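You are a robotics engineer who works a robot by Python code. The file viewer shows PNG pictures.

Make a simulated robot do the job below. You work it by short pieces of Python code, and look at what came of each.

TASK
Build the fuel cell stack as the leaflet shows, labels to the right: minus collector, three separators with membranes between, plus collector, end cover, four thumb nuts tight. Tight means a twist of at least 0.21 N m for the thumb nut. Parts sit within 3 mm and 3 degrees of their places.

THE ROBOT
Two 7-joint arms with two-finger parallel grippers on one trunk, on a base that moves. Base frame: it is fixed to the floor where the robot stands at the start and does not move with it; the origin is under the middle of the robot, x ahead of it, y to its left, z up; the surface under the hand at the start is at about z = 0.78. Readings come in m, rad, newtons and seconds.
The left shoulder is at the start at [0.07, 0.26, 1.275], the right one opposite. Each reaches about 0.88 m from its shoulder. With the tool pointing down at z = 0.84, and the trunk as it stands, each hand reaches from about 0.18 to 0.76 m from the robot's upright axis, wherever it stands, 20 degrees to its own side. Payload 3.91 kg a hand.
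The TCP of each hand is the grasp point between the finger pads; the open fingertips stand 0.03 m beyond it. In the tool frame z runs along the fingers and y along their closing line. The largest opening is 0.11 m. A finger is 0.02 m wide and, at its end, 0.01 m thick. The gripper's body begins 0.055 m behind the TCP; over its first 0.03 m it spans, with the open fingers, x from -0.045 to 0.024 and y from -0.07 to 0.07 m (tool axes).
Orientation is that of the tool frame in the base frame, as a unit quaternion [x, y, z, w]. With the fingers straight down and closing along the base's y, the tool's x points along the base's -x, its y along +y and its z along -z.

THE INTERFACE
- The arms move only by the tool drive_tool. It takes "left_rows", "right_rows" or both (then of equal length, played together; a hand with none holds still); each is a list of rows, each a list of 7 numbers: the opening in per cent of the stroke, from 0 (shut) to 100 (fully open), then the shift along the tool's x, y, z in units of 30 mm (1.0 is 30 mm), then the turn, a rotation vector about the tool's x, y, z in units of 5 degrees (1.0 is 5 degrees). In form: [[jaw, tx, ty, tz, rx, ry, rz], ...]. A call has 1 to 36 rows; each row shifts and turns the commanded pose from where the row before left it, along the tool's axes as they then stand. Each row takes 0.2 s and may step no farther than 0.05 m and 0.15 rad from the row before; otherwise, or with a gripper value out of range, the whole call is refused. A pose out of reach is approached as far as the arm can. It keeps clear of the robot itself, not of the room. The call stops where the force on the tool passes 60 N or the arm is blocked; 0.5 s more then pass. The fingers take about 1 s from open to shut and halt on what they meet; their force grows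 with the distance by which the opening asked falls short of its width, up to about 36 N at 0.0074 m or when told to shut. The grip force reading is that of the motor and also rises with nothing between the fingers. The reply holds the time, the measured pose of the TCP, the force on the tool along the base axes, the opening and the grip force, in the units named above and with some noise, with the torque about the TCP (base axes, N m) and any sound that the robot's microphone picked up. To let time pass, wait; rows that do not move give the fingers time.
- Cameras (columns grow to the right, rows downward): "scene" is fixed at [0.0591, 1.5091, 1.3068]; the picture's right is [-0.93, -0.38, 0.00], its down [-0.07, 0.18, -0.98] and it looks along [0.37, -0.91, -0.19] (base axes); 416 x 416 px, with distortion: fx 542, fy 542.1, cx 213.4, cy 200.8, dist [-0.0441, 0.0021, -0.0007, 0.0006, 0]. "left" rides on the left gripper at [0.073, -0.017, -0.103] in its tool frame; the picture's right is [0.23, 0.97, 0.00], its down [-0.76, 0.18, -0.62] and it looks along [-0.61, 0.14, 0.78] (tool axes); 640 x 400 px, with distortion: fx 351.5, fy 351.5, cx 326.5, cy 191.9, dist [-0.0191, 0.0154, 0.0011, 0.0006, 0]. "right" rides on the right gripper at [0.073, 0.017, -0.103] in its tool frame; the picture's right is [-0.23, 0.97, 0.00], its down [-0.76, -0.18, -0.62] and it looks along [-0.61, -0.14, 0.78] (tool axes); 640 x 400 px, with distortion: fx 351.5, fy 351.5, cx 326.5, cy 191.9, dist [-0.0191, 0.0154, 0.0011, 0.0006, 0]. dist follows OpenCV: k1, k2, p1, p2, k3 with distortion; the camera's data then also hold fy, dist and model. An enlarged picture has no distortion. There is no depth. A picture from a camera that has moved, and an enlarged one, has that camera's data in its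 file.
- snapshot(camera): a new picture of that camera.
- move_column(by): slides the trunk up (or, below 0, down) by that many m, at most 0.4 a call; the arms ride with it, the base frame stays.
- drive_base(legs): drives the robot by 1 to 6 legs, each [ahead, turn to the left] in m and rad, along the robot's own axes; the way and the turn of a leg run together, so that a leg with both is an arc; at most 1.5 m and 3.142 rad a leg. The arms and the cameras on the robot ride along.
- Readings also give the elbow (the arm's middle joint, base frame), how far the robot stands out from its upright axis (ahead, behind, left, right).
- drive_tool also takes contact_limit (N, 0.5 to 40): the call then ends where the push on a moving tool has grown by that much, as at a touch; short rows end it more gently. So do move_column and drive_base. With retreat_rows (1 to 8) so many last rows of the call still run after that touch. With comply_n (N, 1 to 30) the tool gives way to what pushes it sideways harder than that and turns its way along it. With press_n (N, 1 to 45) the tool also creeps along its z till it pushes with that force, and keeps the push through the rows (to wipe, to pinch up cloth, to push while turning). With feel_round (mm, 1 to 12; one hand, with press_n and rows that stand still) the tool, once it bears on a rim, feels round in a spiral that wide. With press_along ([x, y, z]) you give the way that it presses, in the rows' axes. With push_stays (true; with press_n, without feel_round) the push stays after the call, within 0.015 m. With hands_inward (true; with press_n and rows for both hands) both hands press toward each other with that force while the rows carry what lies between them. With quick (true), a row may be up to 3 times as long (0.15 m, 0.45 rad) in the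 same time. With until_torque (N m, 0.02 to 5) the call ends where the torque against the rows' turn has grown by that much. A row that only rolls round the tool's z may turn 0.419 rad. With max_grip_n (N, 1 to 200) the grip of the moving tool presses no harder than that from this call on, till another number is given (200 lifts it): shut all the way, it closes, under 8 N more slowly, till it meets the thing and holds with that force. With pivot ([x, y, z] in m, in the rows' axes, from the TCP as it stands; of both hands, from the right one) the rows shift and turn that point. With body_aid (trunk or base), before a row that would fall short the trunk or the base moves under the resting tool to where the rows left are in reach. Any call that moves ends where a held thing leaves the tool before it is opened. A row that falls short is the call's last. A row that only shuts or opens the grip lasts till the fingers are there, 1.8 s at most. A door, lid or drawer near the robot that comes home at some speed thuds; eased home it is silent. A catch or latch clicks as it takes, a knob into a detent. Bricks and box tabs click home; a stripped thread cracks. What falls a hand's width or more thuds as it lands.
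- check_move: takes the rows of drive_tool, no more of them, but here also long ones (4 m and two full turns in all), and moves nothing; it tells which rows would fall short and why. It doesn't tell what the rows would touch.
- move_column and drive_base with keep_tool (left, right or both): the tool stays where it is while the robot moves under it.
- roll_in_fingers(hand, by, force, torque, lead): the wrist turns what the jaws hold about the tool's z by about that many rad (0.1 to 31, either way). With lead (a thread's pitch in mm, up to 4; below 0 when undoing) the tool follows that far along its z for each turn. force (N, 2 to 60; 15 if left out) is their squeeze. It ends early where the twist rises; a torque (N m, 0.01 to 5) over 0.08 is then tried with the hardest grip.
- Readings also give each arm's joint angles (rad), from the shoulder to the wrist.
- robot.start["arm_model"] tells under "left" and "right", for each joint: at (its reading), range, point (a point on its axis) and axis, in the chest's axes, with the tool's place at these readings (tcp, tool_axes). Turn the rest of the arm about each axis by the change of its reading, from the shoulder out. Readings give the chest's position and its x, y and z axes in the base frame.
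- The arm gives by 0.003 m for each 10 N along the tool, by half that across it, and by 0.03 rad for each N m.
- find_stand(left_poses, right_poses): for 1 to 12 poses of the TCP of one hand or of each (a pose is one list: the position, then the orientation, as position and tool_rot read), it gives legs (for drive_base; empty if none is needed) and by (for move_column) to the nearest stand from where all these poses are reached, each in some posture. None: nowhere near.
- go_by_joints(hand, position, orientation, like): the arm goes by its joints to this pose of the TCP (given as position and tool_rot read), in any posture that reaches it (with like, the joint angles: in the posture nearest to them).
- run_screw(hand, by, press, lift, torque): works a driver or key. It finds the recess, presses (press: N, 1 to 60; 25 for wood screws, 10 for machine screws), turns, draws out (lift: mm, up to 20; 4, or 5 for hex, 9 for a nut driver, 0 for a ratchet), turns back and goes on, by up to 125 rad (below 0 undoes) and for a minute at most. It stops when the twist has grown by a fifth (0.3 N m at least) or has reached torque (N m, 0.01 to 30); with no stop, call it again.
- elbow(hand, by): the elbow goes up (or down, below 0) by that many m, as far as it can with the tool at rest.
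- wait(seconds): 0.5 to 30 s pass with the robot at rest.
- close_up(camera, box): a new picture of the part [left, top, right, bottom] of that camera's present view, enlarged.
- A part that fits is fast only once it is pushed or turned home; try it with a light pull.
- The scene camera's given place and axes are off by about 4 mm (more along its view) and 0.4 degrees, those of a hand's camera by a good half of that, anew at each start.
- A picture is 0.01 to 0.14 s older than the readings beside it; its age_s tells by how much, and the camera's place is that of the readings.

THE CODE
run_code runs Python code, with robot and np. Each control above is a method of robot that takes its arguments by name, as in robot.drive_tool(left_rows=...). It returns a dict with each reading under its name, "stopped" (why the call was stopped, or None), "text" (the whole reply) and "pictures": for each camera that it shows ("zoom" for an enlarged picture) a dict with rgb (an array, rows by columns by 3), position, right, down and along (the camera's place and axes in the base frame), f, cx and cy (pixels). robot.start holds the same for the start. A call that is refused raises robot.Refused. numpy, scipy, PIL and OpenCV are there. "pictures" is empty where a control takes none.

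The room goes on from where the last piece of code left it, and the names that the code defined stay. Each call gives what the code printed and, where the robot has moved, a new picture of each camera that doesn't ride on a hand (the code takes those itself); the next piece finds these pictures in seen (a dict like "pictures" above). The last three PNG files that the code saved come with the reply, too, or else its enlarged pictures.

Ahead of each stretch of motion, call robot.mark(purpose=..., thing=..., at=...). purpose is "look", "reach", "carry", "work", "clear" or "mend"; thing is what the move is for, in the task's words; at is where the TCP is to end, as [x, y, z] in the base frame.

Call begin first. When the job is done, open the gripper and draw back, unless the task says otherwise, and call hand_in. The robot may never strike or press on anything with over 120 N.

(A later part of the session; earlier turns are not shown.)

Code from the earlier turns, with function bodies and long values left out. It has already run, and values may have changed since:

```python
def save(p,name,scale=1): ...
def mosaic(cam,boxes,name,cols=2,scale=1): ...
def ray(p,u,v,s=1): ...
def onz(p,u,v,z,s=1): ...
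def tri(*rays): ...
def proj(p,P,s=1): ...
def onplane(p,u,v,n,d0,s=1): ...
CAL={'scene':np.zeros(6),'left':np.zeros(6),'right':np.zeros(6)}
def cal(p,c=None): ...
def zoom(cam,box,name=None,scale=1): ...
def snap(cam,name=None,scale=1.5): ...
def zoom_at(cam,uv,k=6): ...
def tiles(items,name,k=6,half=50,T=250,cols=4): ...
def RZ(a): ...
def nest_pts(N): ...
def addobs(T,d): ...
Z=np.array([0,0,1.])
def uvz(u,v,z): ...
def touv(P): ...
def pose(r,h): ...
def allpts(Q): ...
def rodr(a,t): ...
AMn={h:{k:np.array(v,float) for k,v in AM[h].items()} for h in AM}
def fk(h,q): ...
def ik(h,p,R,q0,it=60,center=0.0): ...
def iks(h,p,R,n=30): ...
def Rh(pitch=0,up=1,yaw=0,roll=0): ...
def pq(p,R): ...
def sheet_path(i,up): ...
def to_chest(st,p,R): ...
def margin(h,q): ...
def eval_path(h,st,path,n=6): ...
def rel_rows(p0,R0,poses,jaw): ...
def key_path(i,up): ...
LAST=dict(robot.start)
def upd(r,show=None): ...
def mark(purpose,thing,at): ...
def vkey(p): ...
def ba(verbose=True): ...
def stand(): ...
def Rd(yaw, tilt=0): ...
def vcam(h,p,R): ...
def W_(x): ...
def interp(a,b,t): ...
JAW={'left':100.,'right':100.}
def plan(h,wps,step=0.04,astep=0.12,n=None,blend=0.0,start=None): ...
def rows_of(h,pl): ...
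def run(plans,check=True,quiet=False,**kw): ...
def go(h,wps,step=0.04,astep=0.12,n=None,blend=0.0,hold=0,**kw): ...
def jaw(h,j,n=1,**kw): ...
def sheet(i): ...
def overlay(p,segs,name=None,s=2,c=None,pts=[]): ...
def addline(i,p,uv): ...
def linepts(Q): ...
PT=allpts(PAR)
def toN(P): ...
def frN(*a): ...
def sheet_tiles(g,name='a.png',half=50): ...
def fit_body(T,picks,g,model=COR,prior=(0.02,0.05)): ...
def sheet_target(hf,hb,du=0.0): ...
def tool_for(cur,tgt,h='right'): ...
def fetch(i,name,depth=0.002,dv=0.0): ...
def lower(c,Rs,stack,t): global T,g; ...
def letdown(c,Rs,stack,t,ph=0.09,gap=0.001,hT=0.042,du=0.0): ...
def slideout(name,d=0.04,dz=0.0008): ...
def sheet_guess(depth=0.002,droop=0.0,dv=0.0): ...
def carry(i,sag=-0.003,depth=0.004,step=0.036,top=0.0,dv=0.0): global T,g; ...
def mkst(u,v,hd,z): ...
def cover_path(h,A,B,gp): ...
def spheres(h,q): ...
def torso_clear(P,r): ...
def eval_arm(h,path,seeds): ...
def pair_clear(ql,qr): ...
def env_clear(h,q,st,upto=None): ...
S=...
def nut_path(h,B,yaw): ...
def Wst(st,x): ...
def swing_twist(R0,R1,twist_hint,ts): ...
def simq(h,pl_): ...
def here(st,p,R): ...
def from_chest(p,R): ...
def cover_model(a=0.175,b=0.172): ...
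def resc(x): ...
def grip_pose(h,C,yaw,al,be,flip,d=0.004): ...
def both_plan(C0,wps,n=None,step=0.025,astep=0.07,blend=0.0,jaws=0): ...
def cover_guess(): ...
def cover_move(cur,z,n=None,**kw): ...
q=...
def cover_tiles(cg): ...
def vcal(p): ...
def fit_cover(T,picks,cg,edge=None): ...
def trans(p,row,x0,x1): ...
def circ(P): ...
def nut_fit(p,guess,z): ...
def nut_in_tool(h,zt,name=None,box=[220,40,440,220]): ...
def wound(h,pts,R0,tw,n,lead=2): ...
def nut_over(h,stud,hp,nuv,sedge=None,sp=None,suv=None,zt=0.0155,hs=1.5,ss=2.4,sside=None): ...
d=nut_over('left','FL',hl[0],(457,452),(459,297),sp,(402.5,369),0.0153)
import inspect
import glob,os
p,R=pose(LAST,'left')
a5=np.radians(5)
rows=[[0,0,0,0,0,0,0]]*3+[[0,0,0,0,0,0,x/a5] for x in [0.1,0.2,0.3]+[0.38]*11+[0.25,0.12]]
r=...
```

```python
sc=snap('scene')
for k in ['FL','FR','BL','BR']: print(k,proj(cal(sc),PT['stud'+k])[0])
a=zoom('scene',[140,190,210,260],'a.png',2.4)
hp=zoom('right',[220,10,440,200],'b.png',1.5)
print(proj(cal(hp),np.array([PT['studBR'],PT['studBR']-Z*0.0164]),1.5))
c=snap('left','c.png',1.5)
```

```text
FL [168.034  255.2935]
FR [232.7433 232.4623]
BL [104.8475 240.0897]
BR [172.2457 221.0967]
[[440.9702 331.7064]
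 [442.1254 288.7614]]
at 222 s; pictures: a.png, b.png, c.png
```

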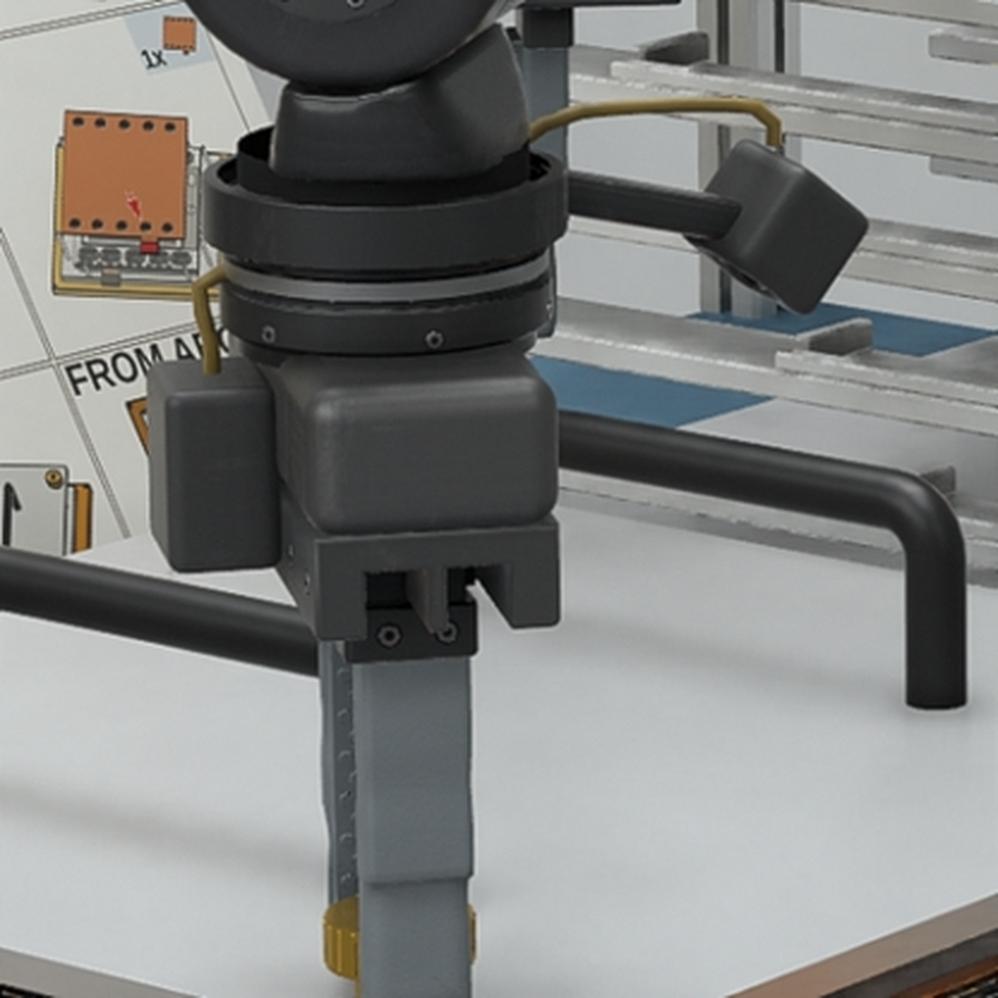

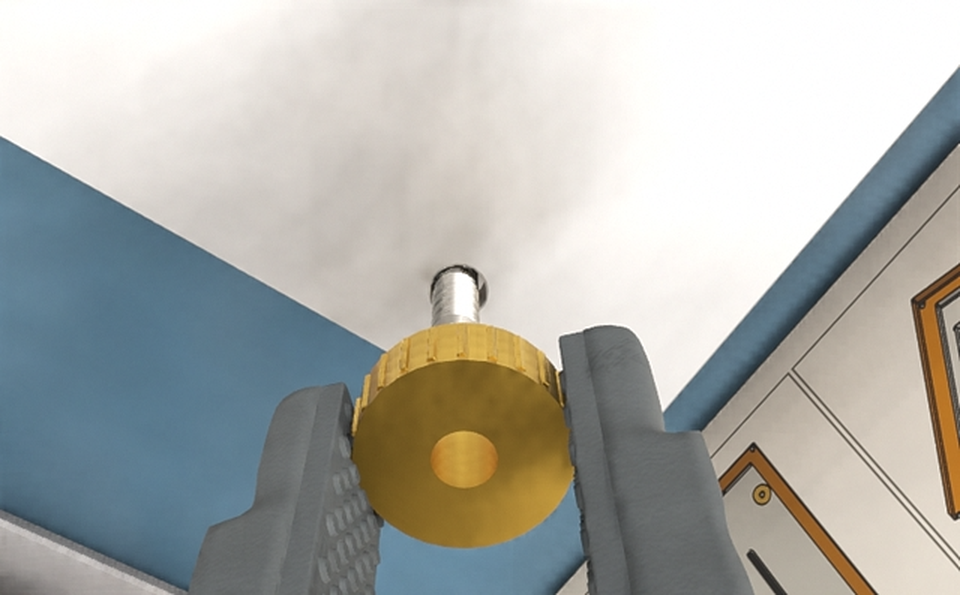

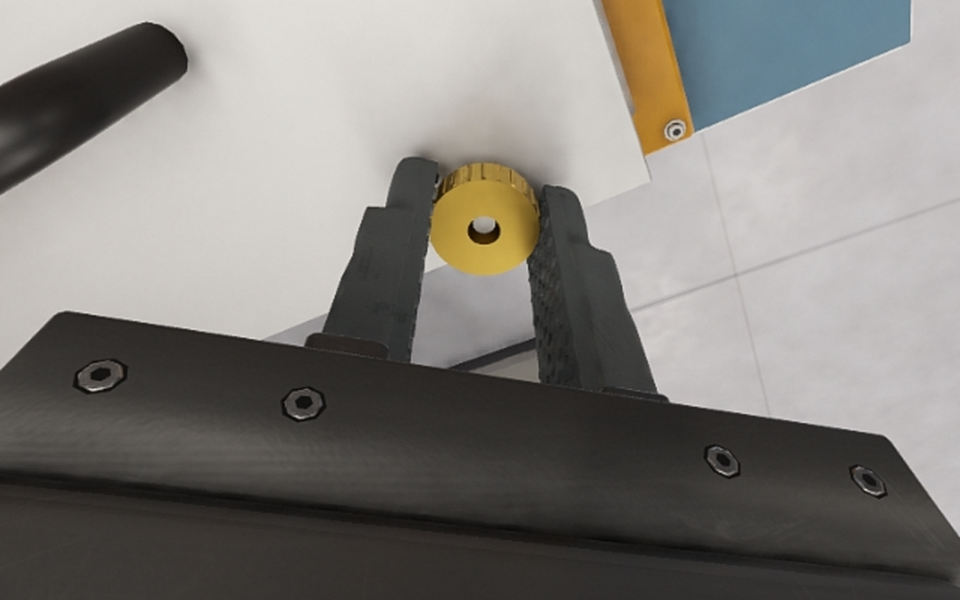

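```python
hp=zoom('right',[272,80,378,195],'b.png',1.5)
print(hp['rgb'].shape)
hl=zoom('left',[272,80,378,195],'a.png',1.5)
```

```text
(397, 640, 3)
at 222 s; pictures: b.png, a.png
```

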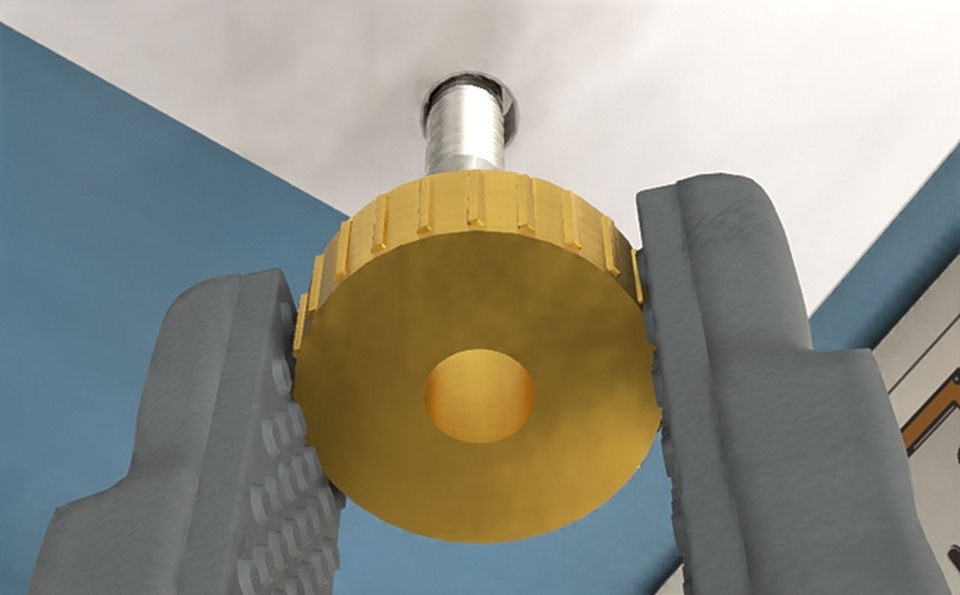

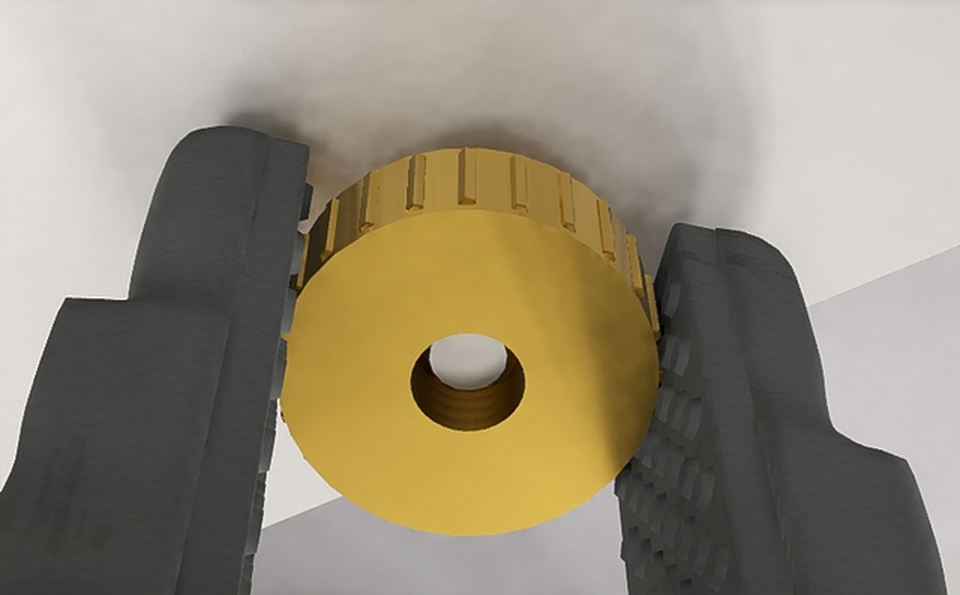

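```python
def dist_by(p,w,D,s=1.5): return D*p['f']*s/w
for h,p,uv,w in (('left',hl,(468,382),379),('right',hp,(480,396),367)):
    q=cal(p);pt,R=pose(LAST,h)
    for zt in (0.0153,0.0165,0.018):
        N=onz(q,uv,(pt+R[:,2]*zt)[2],1.5) if 's' in inspect.signature(onz).parameters or len(inspect.signature(onz).parameters)>3 else None
        d=(N-q['position'])@q['along']
        an=np.linspace(0,2*np.pi,200)
        c=proj(q,N+0.0145*np.c_[np.cos(an),np.sin(an),0*an],1.5);c2=proj(q,N+0.00435*np.c_[np.cos(an),np.sin(an),0*an],1.5)
        print(h,zt,'N',touv(N),'tool',(R.T@(N-pt)*1000).round(2),'outline',c.min(0).round(),c.max(0).round(),'hole',c2.min(0).round(),c2.max(0).round())
q=cal(hp)
S=onz(q,(465.5,155),0.864-0.0015,1.5);d=(q['position']-S)*[1,1,0];d/=np.linalg.norm(d);print('stud by chamfer',touv(S-d*0.004))
print('hole',touv(onz(q,(470,70),0.8476,1.5)),touv(onz(q,(420,115),0.8476,1.5)),touv(onz(q,(520,115),0.8476,1.5)),touv(onz(q,(470,115),0.8476,1.5)),touv(onz(q,(466,115),0.8476,1.5)))
print(CAL)
```

```text
Traceback (most recent call last):
  File "code112", line 5, in <module>
    N=onz(q,uv,(pt+R[:,2]*zt)[2],1.5) if 's' in inspect.signature(onz).parameters or len(inspect.signature(onz).parameters)>3 else None
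      ~~~^^^^^^^^^^^^^^^^^^^^^^^^^^^^
  File "code5", line 14, in onz
    o,d=ray(p,u,v,s); return o+d*(z-o[2])/d[2]
        ~~~^^^^^^^^^
  File "code5", line 6, in ray
    u=(u+0.5)/s-0.5; v=(v+0.5)/s-0.5
       ~^~~~
TypeError: can only concatenate tuple (not "float") to tuple
at 222 s; pictures: none, as the robot has not moved
```

```python
for h,p,uv,w in (('left',hl,(468,382),379),('right',hp,(480,396),367)):
    q=cal(p);pt,R=pose(LAST,h)
    for zt in (0.0153,0.0165,0.018):
        N=onz(q,*uv,(pt+R[:,2]*zt)[2],1.5)
        an=np.linspace(0,2*np.pi,200)
        c=proj(q,N+0.0145*np.c_[np.cos(an),np.sin(an),0*an],1.5);c2=proj(q,N+0.00435*np.c_[np.cos(an),np.sin(an),0*an],1.5)
        print(h,zt,'N',touv(N),'tool',(R.T@(N-pt)*1000).round(2),'outline',c.min(0).round(),c.max(0).round(),'hole',c2.min(0).round(),c2.max(0).round())
q=cal(hp)
S=onz(q,465.5,155,0.864-0.0015,1.5);d=(q['position']-S)*[1,1,0];d/=np.linalg.norm(d);print('stud by chamfer',touv(S-d*0.004),'d',touv(d))
print('hole',[touv(onz(q,*uv,0.8476,1.5)) for uv in [(470,70),(420,115),(520,115),(470,115),(466,115)]])
print(CAL)
```

```text
left 0.0153 N [0.6447 0.3902 0.8678] tool [ 2.31  0.54 15.3 ] outline [275. 206.] [661. 536.] hole [410. 332.] [526. 430.]
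left 0.0165 N [0.645  0.3908 0.8666] tool [ 1.57  0.71 16.5 ] outline [277. 208.] [659. 534.] hole [411. 332.] [525. 430.]
left 0.018 N [0.6455 0.3917 0.8651] tool [ 0.65  0.91 18.  ] outline [279. 211.] [656. 533.] hole [412. 333.] [524. 429.]
right 0.0153 N [0.9055 0.0829 0.9062] tool [ 1.77  1.71 15.31] outline [292. 226.] [668. 545.] hole [424. 347.] [536. 443.]
right 0.0165 N [0.9059 0.0822 0.905 ] tool [ 1.02  1.54 16.51] outline [294. 228.] [666. 544.] hole [424. 348.] [536. 442.]
right 0.018 N [0.9064 0.0814 0.9035] tool [ 0.08  1.33 18.  ] outline [296. 230.] [664. 542.] hole [425. 349.] [535. 442.]
stud by chamfer [0.9068 0.0784 0.8625] d [-0.5284  0.849   0.    ]
hole [array([0.9039, 0.084 , 0.8476]), array([0.9021, 0.0771, 0.8476]), array([0.9108, 0.0826, 0.8476]), array([0.9065, 0.0799, 0.8476]), array([0.9061, 0.0797, 0.8476])]
{'scene': array([ 0.0038, -0.0037,  0.0027, -0.0037, -0.003 ,  0.0001]), 'left': array([ 0.0009, -0.0005,  0.0008,  0.0013,  0.0048,  0.0038]), 'right': array([ 0.0005, -0.0024, -0.0032,  0.0007,  0.0056, -0.0006])}
at 222 s; pictures: none, as the robot has not moved
```

```python
def level(R):
    z=np.array([0,0,-1.]);x=R[:,0]-z*(R[:,0]@z);x/=np.linalg.norm(x);return np.c_[x,np.cross(z,x),z]
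pl_,Rl=pose(LAST,'left');pr_,Rr=pose(LAST,'right')
AX={'FL':uvz(0.6449,0.3905,0.885)}
tr=pr_+uvz(0.0004,-0.0026,-0.0195)-uvz(0,0,0)
Rl0=level(Rl)
tw=np.cumsum([0,0,0,-0.12,-0.3,-0.4,-0.4,-0.3,-0.12])
# shift first (with the fingers opening), then pure rolls
L=[(pl_,Rl,37),(pl_,Rl,37),(AX['FL'],Rl0,37)]+[(AX['FL'],Rl0@RZ(t),37) for t in tw[3:]]
Rp=plan('right',[(tr,level(Rr))],n=6);Rp+= [Rp[-1]]*3
mark('carry','thumb nut',tr)
r=run({'left':L,'right':Rp})
hp=zoom('right',[272,80,378,195],'b.png',1.5)
hl=zoom('left',[272,80,378,195],'a.png',1.5)
a=zoom('scene',[150,235,190,275],'c.png',2.4)
```

```text
left joints allow a turn about the tool's z of : [1.92, -4.189]
   right joints allow a turn about the tool's z of : [5.934, -0.524]
left t 224.3 uvz [0.6448 0.3913 0.8837] zax [-0.002  0.    -1.   ] yax [-0.574 -0.819  0.001] F [ 0.   0.  -0.3] M [ 0.02 -0.03  0.01] w 0.041 g 0.0 q [ 1.54  0.48 -2.01  1.8  -1.13 -0.12 -1.18]
right t 224.3 uvz [0.9053 0.0779 0.9013] zax [ 0.007 -0.004 -1.   ] yax [0.704 0.71  0.002] F [-0.2 -0.1 -1. ] M [-0.01  0.02  0.03] w 0.0279 g 36.2 q [ 1.65  0.09 -2.34  1.06 -0.91  0.4  -2.55]
at 224 s; pictures: scene, b.png, a.png, c.png
```

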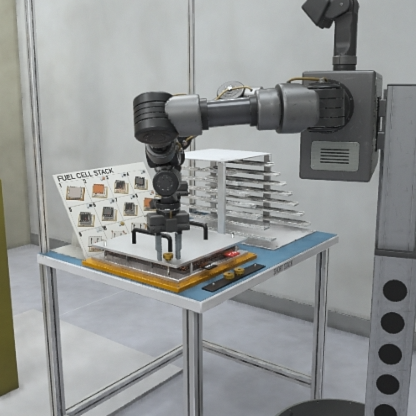

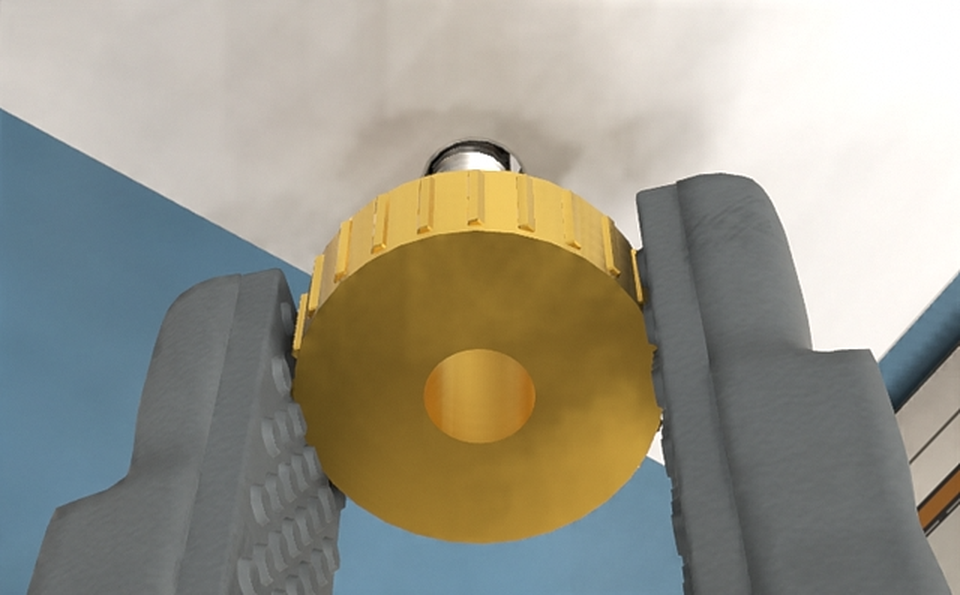

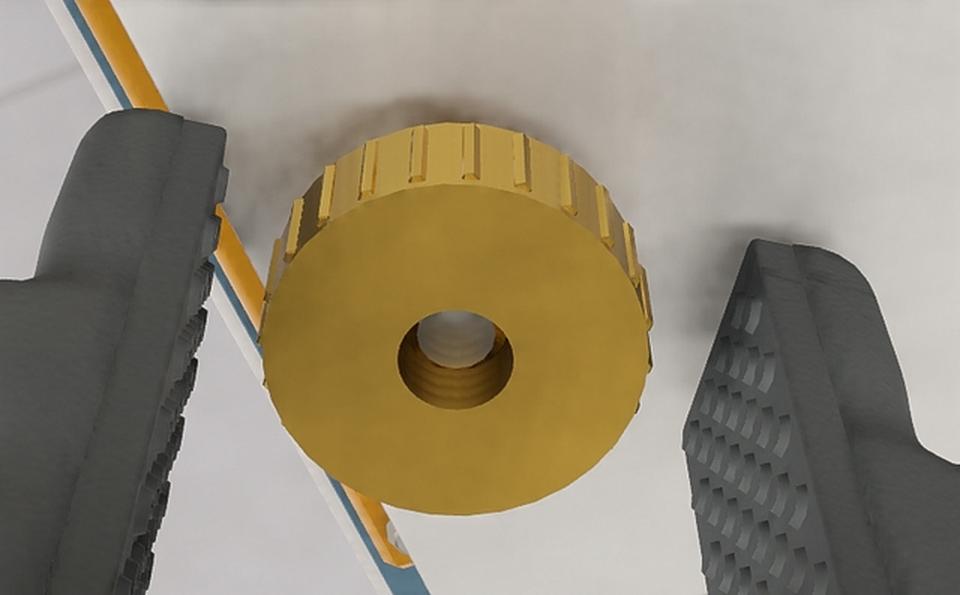

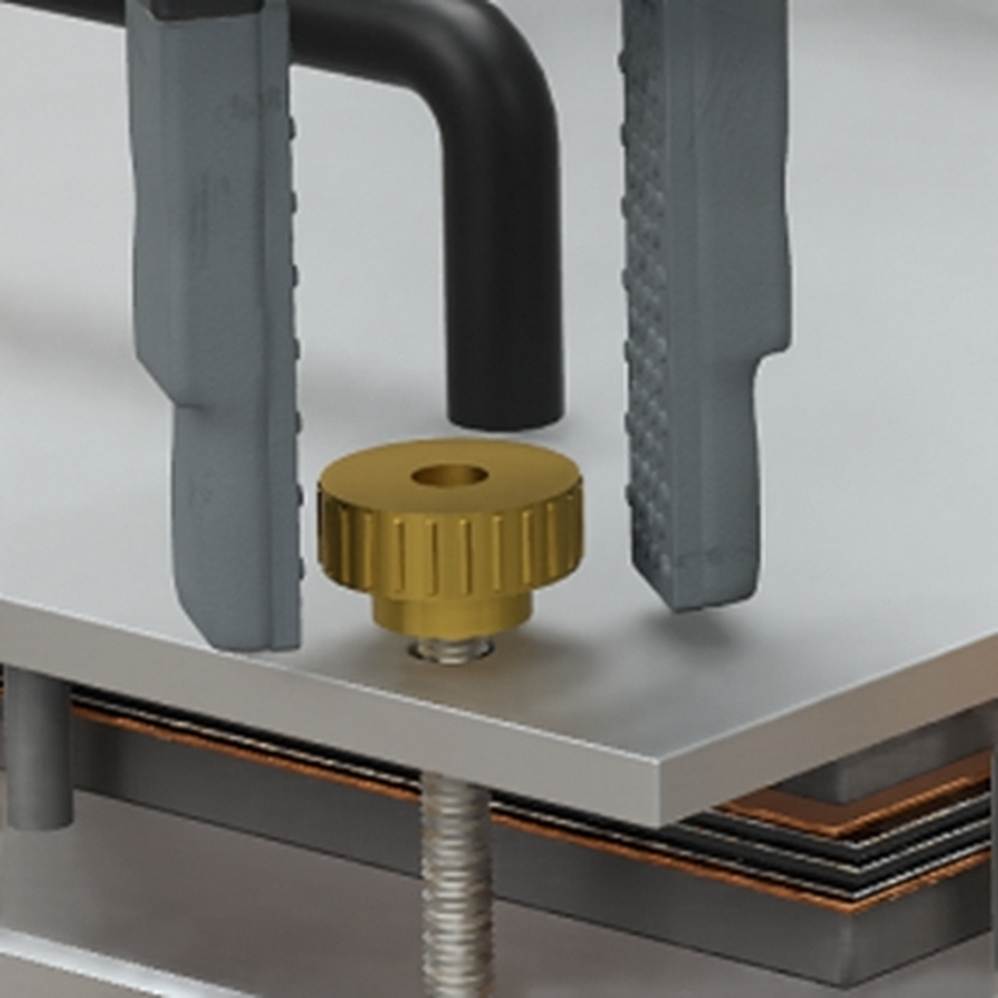

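```python
q=cal(hp);pt,R=pose(LAST,'right')
N=onz(q,480,396,(pt+R[:,2]*0.017)[2],1.5);E=onz(q,474,137,0.8476,1.5)
S=touv(E)+[0.0024,-0.0047,0]
print('nut',touv(N),'nut bottom',touv(N+R[:,2]*0.016),'stud',S)
q=cal(hl);pt,R=pose(LAST,'left');N=onz(q,456,359,0.8675,1.5);print('left nut',touv(N),R.T@(N-pt))
```

```text
nut [0.9069 0.0794 0.8843] nut bottom [0.907  0.0794 0.8683] stud [0.9064 0.0785 0.8476]
left nut [0.6471 0.3894 0.8675] [0.003  0.0002 0.0162]
at 224 s; pictures: none, as the robot has not moved
```

```python
duv=lambda u,v,z: uvz(u,v,z)-uvz(0,0,0)
pl_,Rl=pose(LAST,'left');pr_,Rr=pose(LAST,'right')
t1=pr_+duv(-0.0004,-0.0006,-0.003);t2=t1+duv(0,0,-0.011)
Rp=plan('right',[(t1,level(Rr)),(t2,level(Rr))],n=5)
L=plan('left',[(pl_+Rl[:,0]*0.002+Z*0.001,level(Rl))],n=5)
mark('carry','thumb nut',t2)
r=run({'left':L,'right':Rp},contact_limit=5)
hp=zoom('right',[272,80,378,195],'b.png',1.5)
hl=zoom('left',[272,80,378,195],'a.png',1.5)
```

```text
left joints allow a turn about the tool's z of : [1.92, -4.189]
   right joints allow a turn about the tool's z of : [6.109, -0.524]
left t 225.6 uvz [0.6453 0.3906 0.8837] zax [-0.002  0.    -1.   ] yax [-0.573 -0.82   0.001] F [ 0.  -0.4 -0.2] M [ 0.   -0.01 -0.02] w 0.041 g 0.0 q [ 1.55  0.47 -2.01  1.8  -1.14 -0.12 -1.18]
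right t 225.6 uvz [0.9052 0.0757 0.8896] zax [ 0.001  0.004 -1.   ] yax [0.704 0.71  0.003] F [-1.   0.5  0.1] M [-0.04  0.03  0.01] w 0.0279 g 35.7 q [ 1.62  0.09 -2.34  1.04 -0.9   0.4  -2.56]
at 226 s; pictures: scene, b.png, a.png
```

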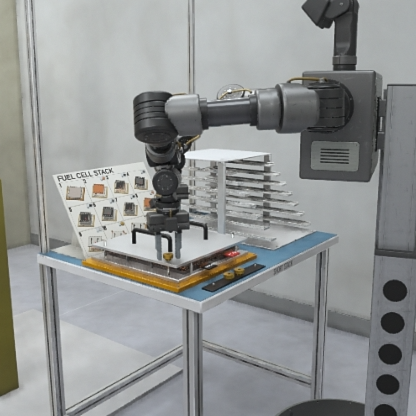

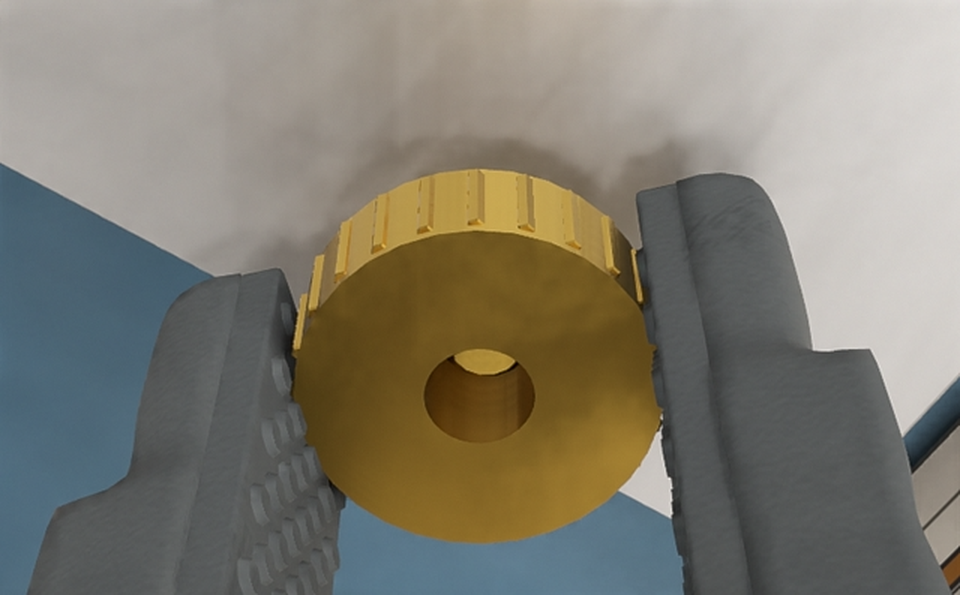

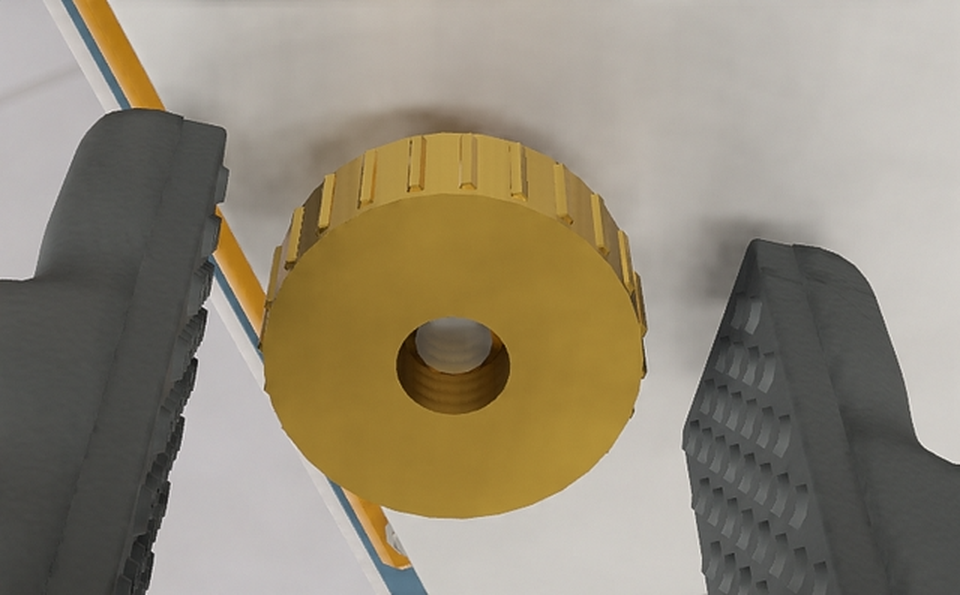

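```python
p,R=pose(LAST,'right')
mark('work','thumb nut',p-Z*0.005)
tws=[0.1,0.2,0.3]+[0.39]*12+[0.25,0.12]
pl=[(p-Z*0.004,R@RZ(t),0) for t in np.cumsum(tws)]
Q=simq('right',pl);ql=np.array(LAST['left_joint angles'])
print(min(pair_clear(ql,q) for q in Q),min(env_clear('right',q,stand(),7) for q in Q))
rows=[[0,0,0,0,0,0,0]]*3+[[0,0,0,0,0,0,x/a5] for x in tws]
r=upd(robot.drive_tool(right_rows=rows,press_n=4,pivot=[0.0008,0,0.025],until_torque=0.15),['right'])
hp=zoom('right',[272,80,378,195],'b.png',1.5)
```

```text
0.1928757068947373 0.056391763140363135
   right joints allow a turn about the tool's z of : [0.349, -6.109]
right t 230.3 uvz [0.9067 0.0767 0.885 ] zax [ 0.002  0.002 -1.   ] yax [0.149 0.989 0.002] F [3.7 1.  2.2] M [-0.03 -0.02  0.05] w 0.0279 g 36.1 q [ 1.29  0.13 -1.32  0.68 -1.48 -0.34  2.52]
at 230 s; pictures: scene, b.png
```

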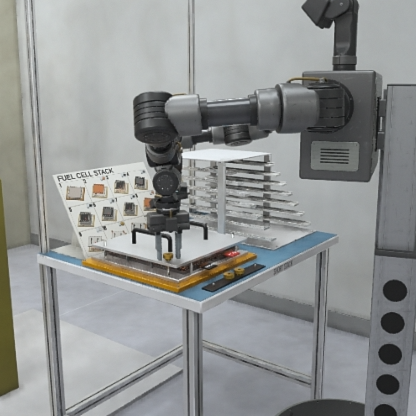

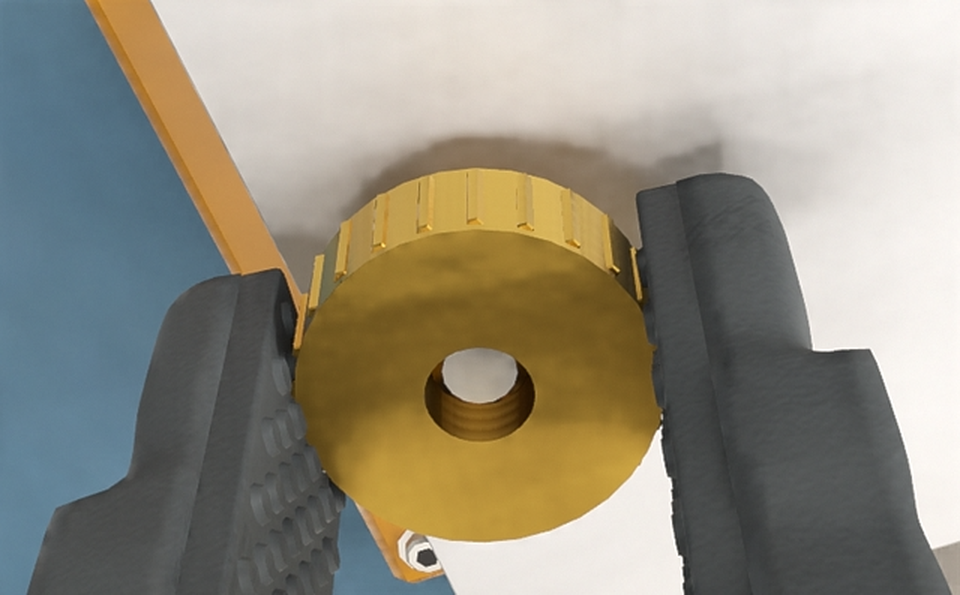

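```python
print(touv(LAST['right_elbow']),env_clear('right',np.array(LAST['right_joint angles']),stand(),7))
a=zoom('scene',[160,100,290,230],'a.png',2)
p,R=pose(LAST,'left')
mark('work','thumb nut',p-Z*0.0037)
r=upd(robot.roll_in_fingers(hand='left',by=24,force=12,lead=1.25),['left'])
print(r['text'])
hl=zoom('left',[272,80,378,195],'b.png',1.5)
c=zoom('scene',[150,235,190,275],'c.png',2.4)
```

```text
[ 0.7465 -0.0921  1.178 ] 0.04807837365339705
STOPPED: it turns too hard, or the strokes slip, at about 0.41 N m
   left_mean force : [0.15, 0.01, -0.27]
   right_mean force : [2.44, -0.4, 3.24]
   fingers rolled : 19.338
   strokes : 10
left t 286.4 uvz [0.6478 0.3917 0.8789] zax [ 0.001  0.002 -1.   ] yax [-0.895 -0.447 -0.002] F [0.5 0.5 0. ] M [-0.   -0.03  0.02] w 0.0445 g 0.1 q [ 1.35  0.52 -1.7   1.75 -1.37 -0.23 -1.76]
time: 286.4
left_position: [0.7256, 0.2158, 0.8789]
left_tool_rot: [0.777, -0.63, 0.0, -0.001]
left_contact_force: [0.6, 0.4, 0.0]
left_mean force: [0.15, 0.01, -0.27]
left_moment: [-0.01, -0.03, 0.02]
left_width: 0.0445
left_grasp_force: 0.1
left_joint angles: [1.353, 0.52, -1.7, 1.751, -1.368, -0.23, -1.765]
left_elbow: [0.6315, 0.4229, 1.1976]
right_position: [0.8967, -0.1543, 0.885]
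right_tool_rot: [0.202, 0.979, 0.0, 0.002]
right_contact_force: [1.9, -0.1, 4.0]
right_mean force: [2.44, -0.4, 3.24]
right_moment: [-0.05, -0.04, -0.03]
right_width: 0.0279
right_grasp_force: 36.2
right_joint angles: [1.309, 0.138, -1.388, 0.7, -1.459, -0.278, 2.55]
right_elbow: [0.7016, -0.2764, 1.1813]
trunk travel left (down, up): [-0.785, 0.155]
robot x, y, heading: [0.2512, -0.0154, 0.05]
stands out: [0.706, 0.284, 0.49, 0.358]
chest position: [0.2492, -0.0166, 1.2751]
chest axes: [[0.9988, 0.0487, -0.0002], [-0.0487, 0.9988, -0.0001], [0.0002, 0.0001, 1.0]]
fingers rolled: 19.338
strokes: 10
stopped: it turns too hard, or the strokes slip, at about 0.41 N m
at 286 s; pictures: scene, a.png, b.png, c.png
```

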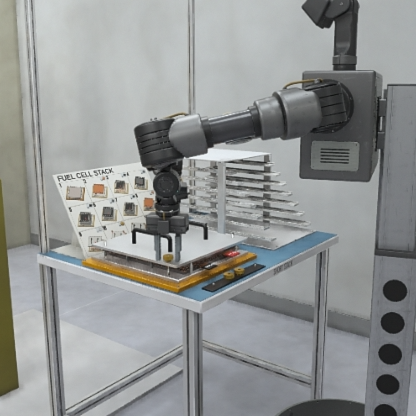

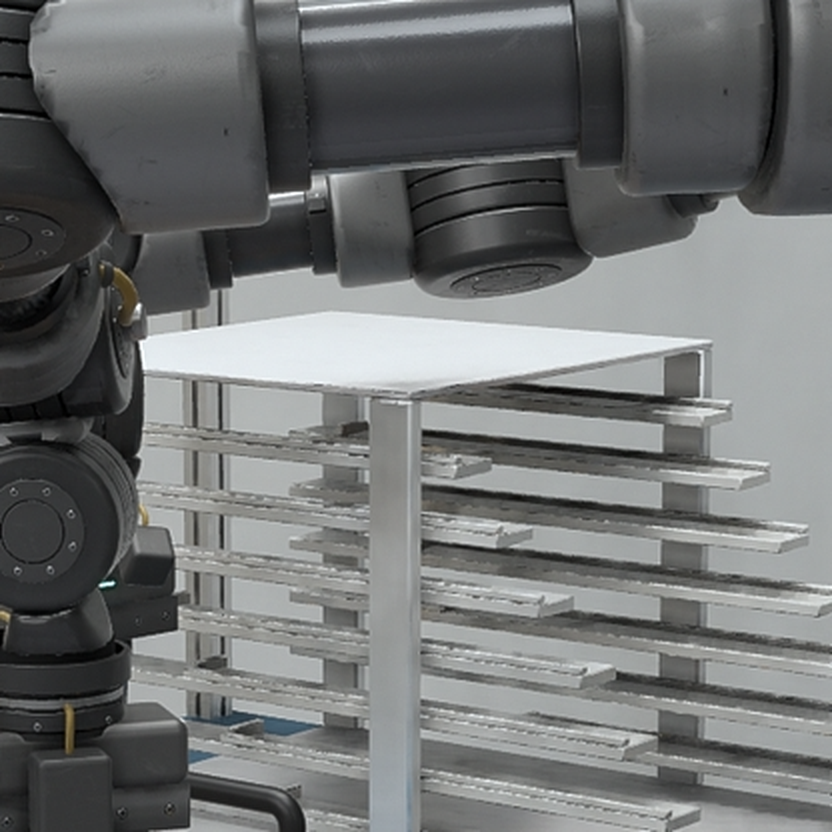

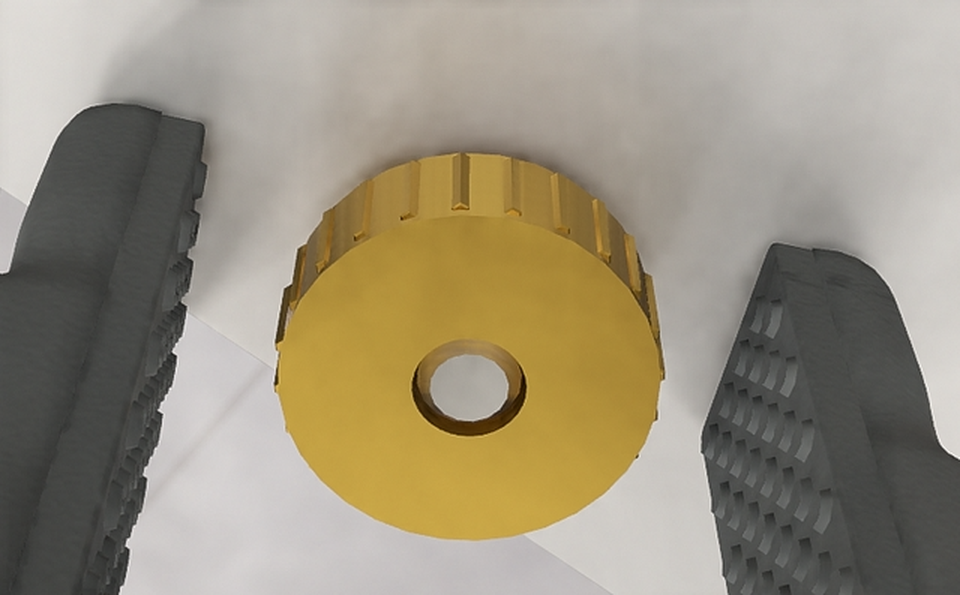

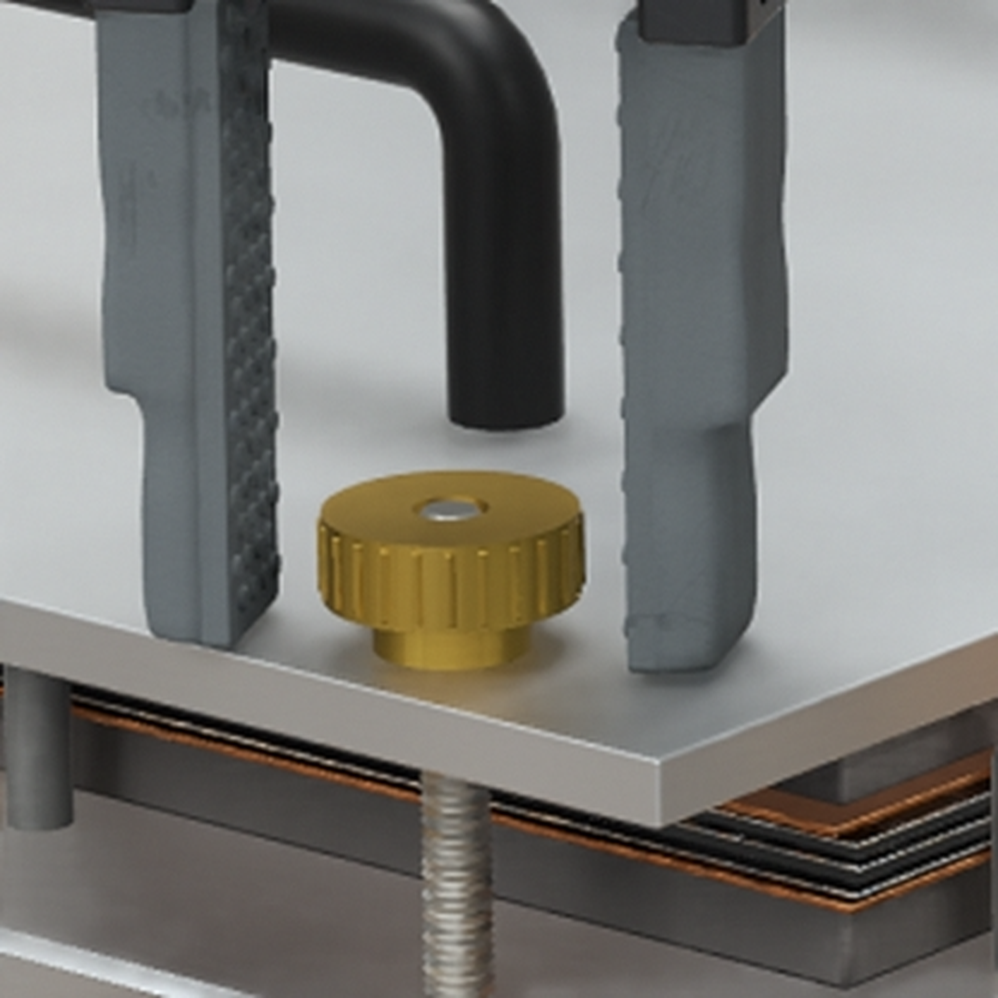

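```python
q=np.array(LAST['right_joint angles']);p,R=pose(LAST,'right');pc,Rc=to_chest(stand(),p-Z*0.005,R@RZ(-2.5))
q[6]-=2.5;q,e=ik('right',pc,Rc,q);print(AMn['right']['range'].round(2).tolist())
for sgn in (1,-1):
    qq=q.copy()
    for k in range(9):
        pp,RR,pts,ax=fk('right',qq);J=np.r_[np.cross(ax,pp-pts).T,ax.T];n=np.linalg.svd(J)[2][-1];n*=np.sign(n[2])*sgn
        st=stand();el=touv(RZ(st[2])@pts[3]+[st[0],st[1],st[3]])
        print(qq.round(2),el.round(3),round(env_clear('right',qq,st,7),3),round(e,4))
        qq,e=ik('right',pc,Rc,qq+n*0.22)
```

```text
[[-1.15, 2.97], [-0.4, 2.57], [-2.57, 2.57], [0.03, 2.51], [-1.47, 1.47], [-2.01, 2.01], [-3.0, 3.0]]
[ 1.31  0.13 -1.42  0.69 -1.44 -0.25  0.04] [ 0.746 -0.09   1.182] 0.052 0.0003
[ 1.31  0.13 -1.41  0.68 -1.44 -0.27  0.04] [ 0.746 -0.09   1.181] 0.051 0.0021
[ 1.31  0.13 -1.4   0.68 -1.44 -0.27  0.04] [ 0.746 -0.09   1.181] 0.051 0.0023
[ 1.31  0.13 -1.4   0.68 -1.44 -0.27  0.04] [ 0.746 -0.09   1.181] 0.051 0.0024
[ 1.31  0.13 -1.4   0.68 -1.44 -0.27  0.04] [ 0.746 -0.09   1.181] 0.051 0.0024
[ 1.31  0.13 -1.4   0.68 -1.44 -0.27  0.04] [ 0.746 -0.09   1.181] 0.051 0.0024
[ 1.31  0.13 -1.4   0.68 -1.44 -0.27  0.04] [ 0.746 -0.09   1.181] 0.051 0.0024
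[ 1.31  0.13 -1.4   0.68 -1.44 -0.27  0.04] [ 0.746 -0.09   1.181] 0.051 0.0024
[ 1.31  0.13 -1.4   0.68 -1.44 -0.27  0.04] [ 0.746 -0.09   1.181] 0.051 0.0024
[ 1.31  0.13 -1.42  0.69 -1.44 -0.25  0.04] [ 0.746 -0.09   1.182] 0.052 0.0024
[ 1.35  0.14 -1.57  0.73 -1.39 -0.13  0.11] [ 0.749 -0.09   1.192] 0.06 0.0
[ 1.39  0.14 -1.71  0.78 -1.32 -0.01  0.18] [ 0.752 -0.091  1.204] 0.068 0.0
[ 1.44  0.14 -1.86  0.83 -1.25  0.1   0.26] [ 0.754 -0.09   1.216] 0.076 0.0
[ 1.48  0.13 -2.    0.88 -1.17  0.2   0.34] [ 0.755 -0.088  1.229] 0.079 0.0
[ 1.53  0.12 -2.13  0.93 -1.07  0.28  0.43] [ 0.756 -0.084  1.242] 0.079 0.0
[ 1.57  0.1  -2.27  0.98 -0.96  0.36  0.53] [ 0.755 -0.08   1.255] 0.079 0.0
[ 1.61  0.07 -2.39  1.02 -0.84  0.42  0.62] [ 0.754 -0.074  1.268] 0.079 0.0
[ 1.65  0.05 -2.52  1.06 -0.72  0.48  0.72] [ 0.752 -0.066  1.279] 0.079 0.0
at 286 s; pictures: none, as the robot has not moved
```

```python
p,R=pose(LAST,'right');R0=level(R);c_=p+R[:,0]*0.0008+Z*0.001
mark('work','thumb nut',c_-Z*0.004)
tw=np.cumsum([-0.15,-0.3,-0.4,-0.4,-0.4,-0.4,-0.4,-0.3,-0.15])
r=run({'right':[(p,R,36),(p,R,36),(c_,R0,36)]+[(c_,R0@RZ(t),36) for t in tw]})
hp=zoom('right',[272,80,378,195],'a.png',1.5)
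r=upd(robot.roll_in_fingers(hand='right',by=26,force=12,lead=1.25),['right'])
hp=zoom('right',[272,80,378,195],'b.png',1.5)
```

```text
right joints allow a turn about the tool's z of : [3.316, -3.316]
right t 289.6 uvz [0.9057 0.0778 0.8858] zax [-0.01  -0.001 -1.   ] yax [-0.378 -0.926  0.005] F [0.1 0.  0.3] M [ 0.03  0.02 -0.02] w 0.0398 g 0.0 q [ 1.57  0.1  -2.24  0.98 -0.99  0.37  0.1 ]
STOPPED: the arm has no room for the strokes
   fingers rolled : 9.913
   strokes : 11
right t 337.2 uvz [0.9048 0.0777 0.8817] zax [-0.013  0.005 -1.   ] yax [ 0.626  0.78  -0.004] F [-0.5 -1.1  0.7] M [0.02 0.01 0.03] w 0.0282 g 10.7 q [ 1.3   0.12 -1.35  0.64 -1.46 -0.29  3.02]
at 337 s; pictures: scene, a.png, b.png
```

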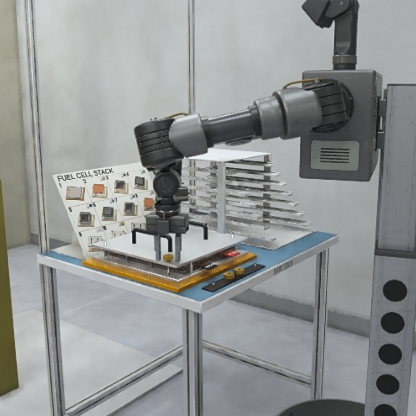

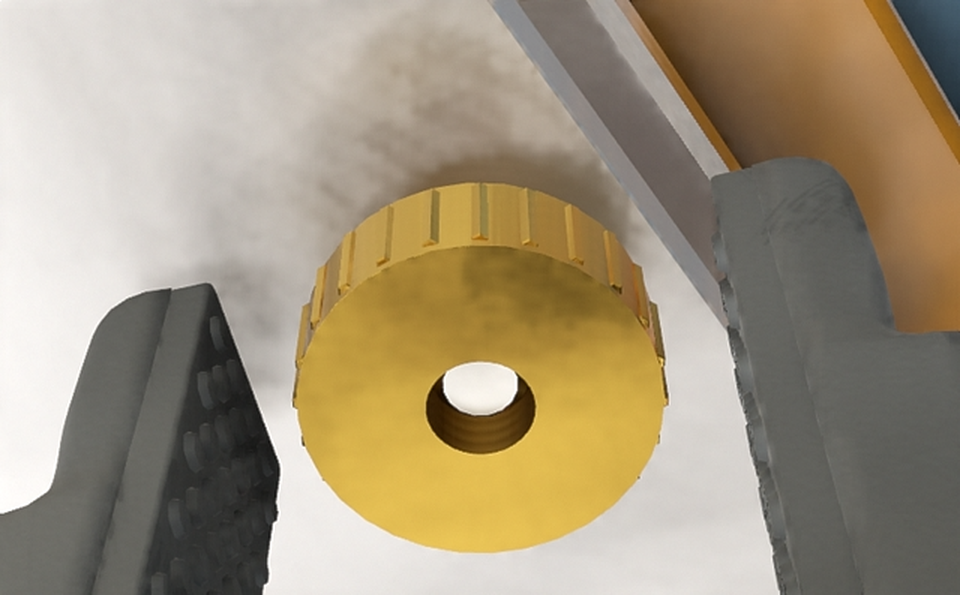

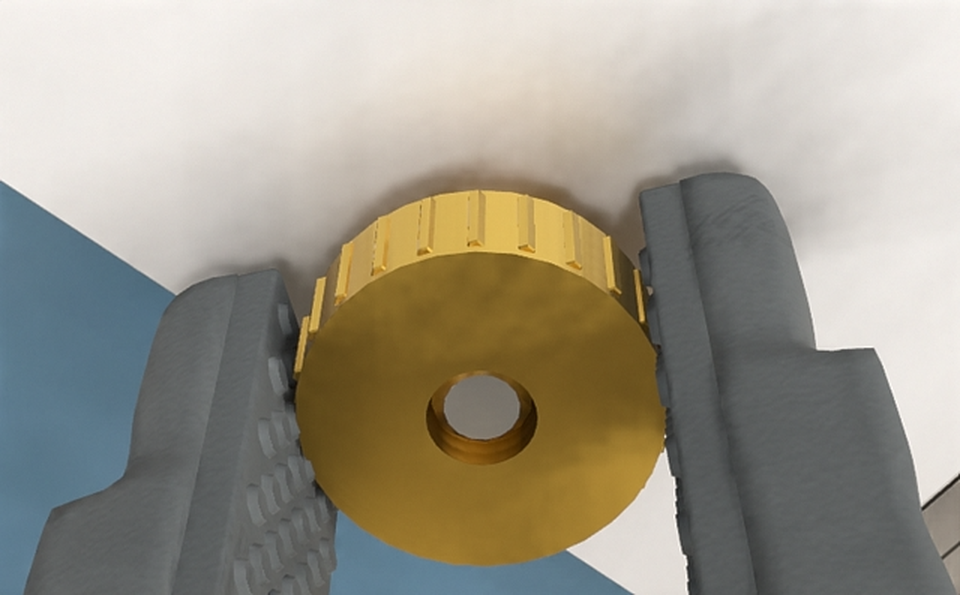

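```python
JAW['right']=0;JAW['left']=40
def prof(tot,vmax=0.4):
    n=int(np.ceil(abs(tot)/vmax+1.7));w=np.array([min(1,0.35+0.4*k,0.35+0.4*(n-1-k)) for k in range(n)]);return w/w.sum()*tot
def wind_back(h,back,centre,close=True):
    p,R=pose(LAST,h);R0=level(R);tw=-0.1+np.cumsum(prof(-(back-0.1)))
    pl=[(p,R,36),(centre,R0@RZ(-0.1),36)]+[(centre,R0@RZ(t),36) for t in tw]
    if close: pl+=[(centre,pl[-1][1],0)]
    return run({h:pl},max_grip_n=12)
def turn_on(h,by,lim=0.3,vmax=0.4,press=2,**kw):
    rows=[[0,0,0,0,0,0,float(x/a5)] for x in prof(by,vmax)]
    return upd(robot.drive_tool(**{h+'_rows':rows},press_n=press,until_torque=lim,**kw),[h])
c_=uvz(0.9052,0.0773,0.883)
mark('work','thumb nut',c_-Z*0.002)
r=wind_back('right',5.6,c_)
hp=zoom('right',[272,80,378,195],'a.png',1.5)
r=turn_on('right',5.2)
hp=zoom('right',[272,80,378,195],'b.png',1.5)
```

```text
right joints allow a turn about the tool's z of : [5.585, -1.047]
right t 342.9 uvz [0.9045 0.0773 0.8821] zax [-0.005 -0.004 -1.   ] yax [ 0.978  0.211 -0.006] F [-2.1 -1.4  1. ] M [ 0.01 -0.04  0.01] w 0.0278 g 10.3 q [ 1.56  0.1  -2.23  0.97 -1.    0.35 -2.08]
   right joints allow a turn about the tool's z of : [0.349, -6.283]
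right t 346.5 uvz [0.9049 0.0778 0.8812] zax [-0.004  0.002 -1.   ] yax [0.272 0.962 0.001] F [-2.6  1.1  2. ] M [ 0.07 -0.02  0.02] w 0.0276 g 10.5 q [ 1.28  0.12 -1.28  0.64 -1.48 -0.37  2.61]
at 346 s; pictures: scene, a.png, b.png
```

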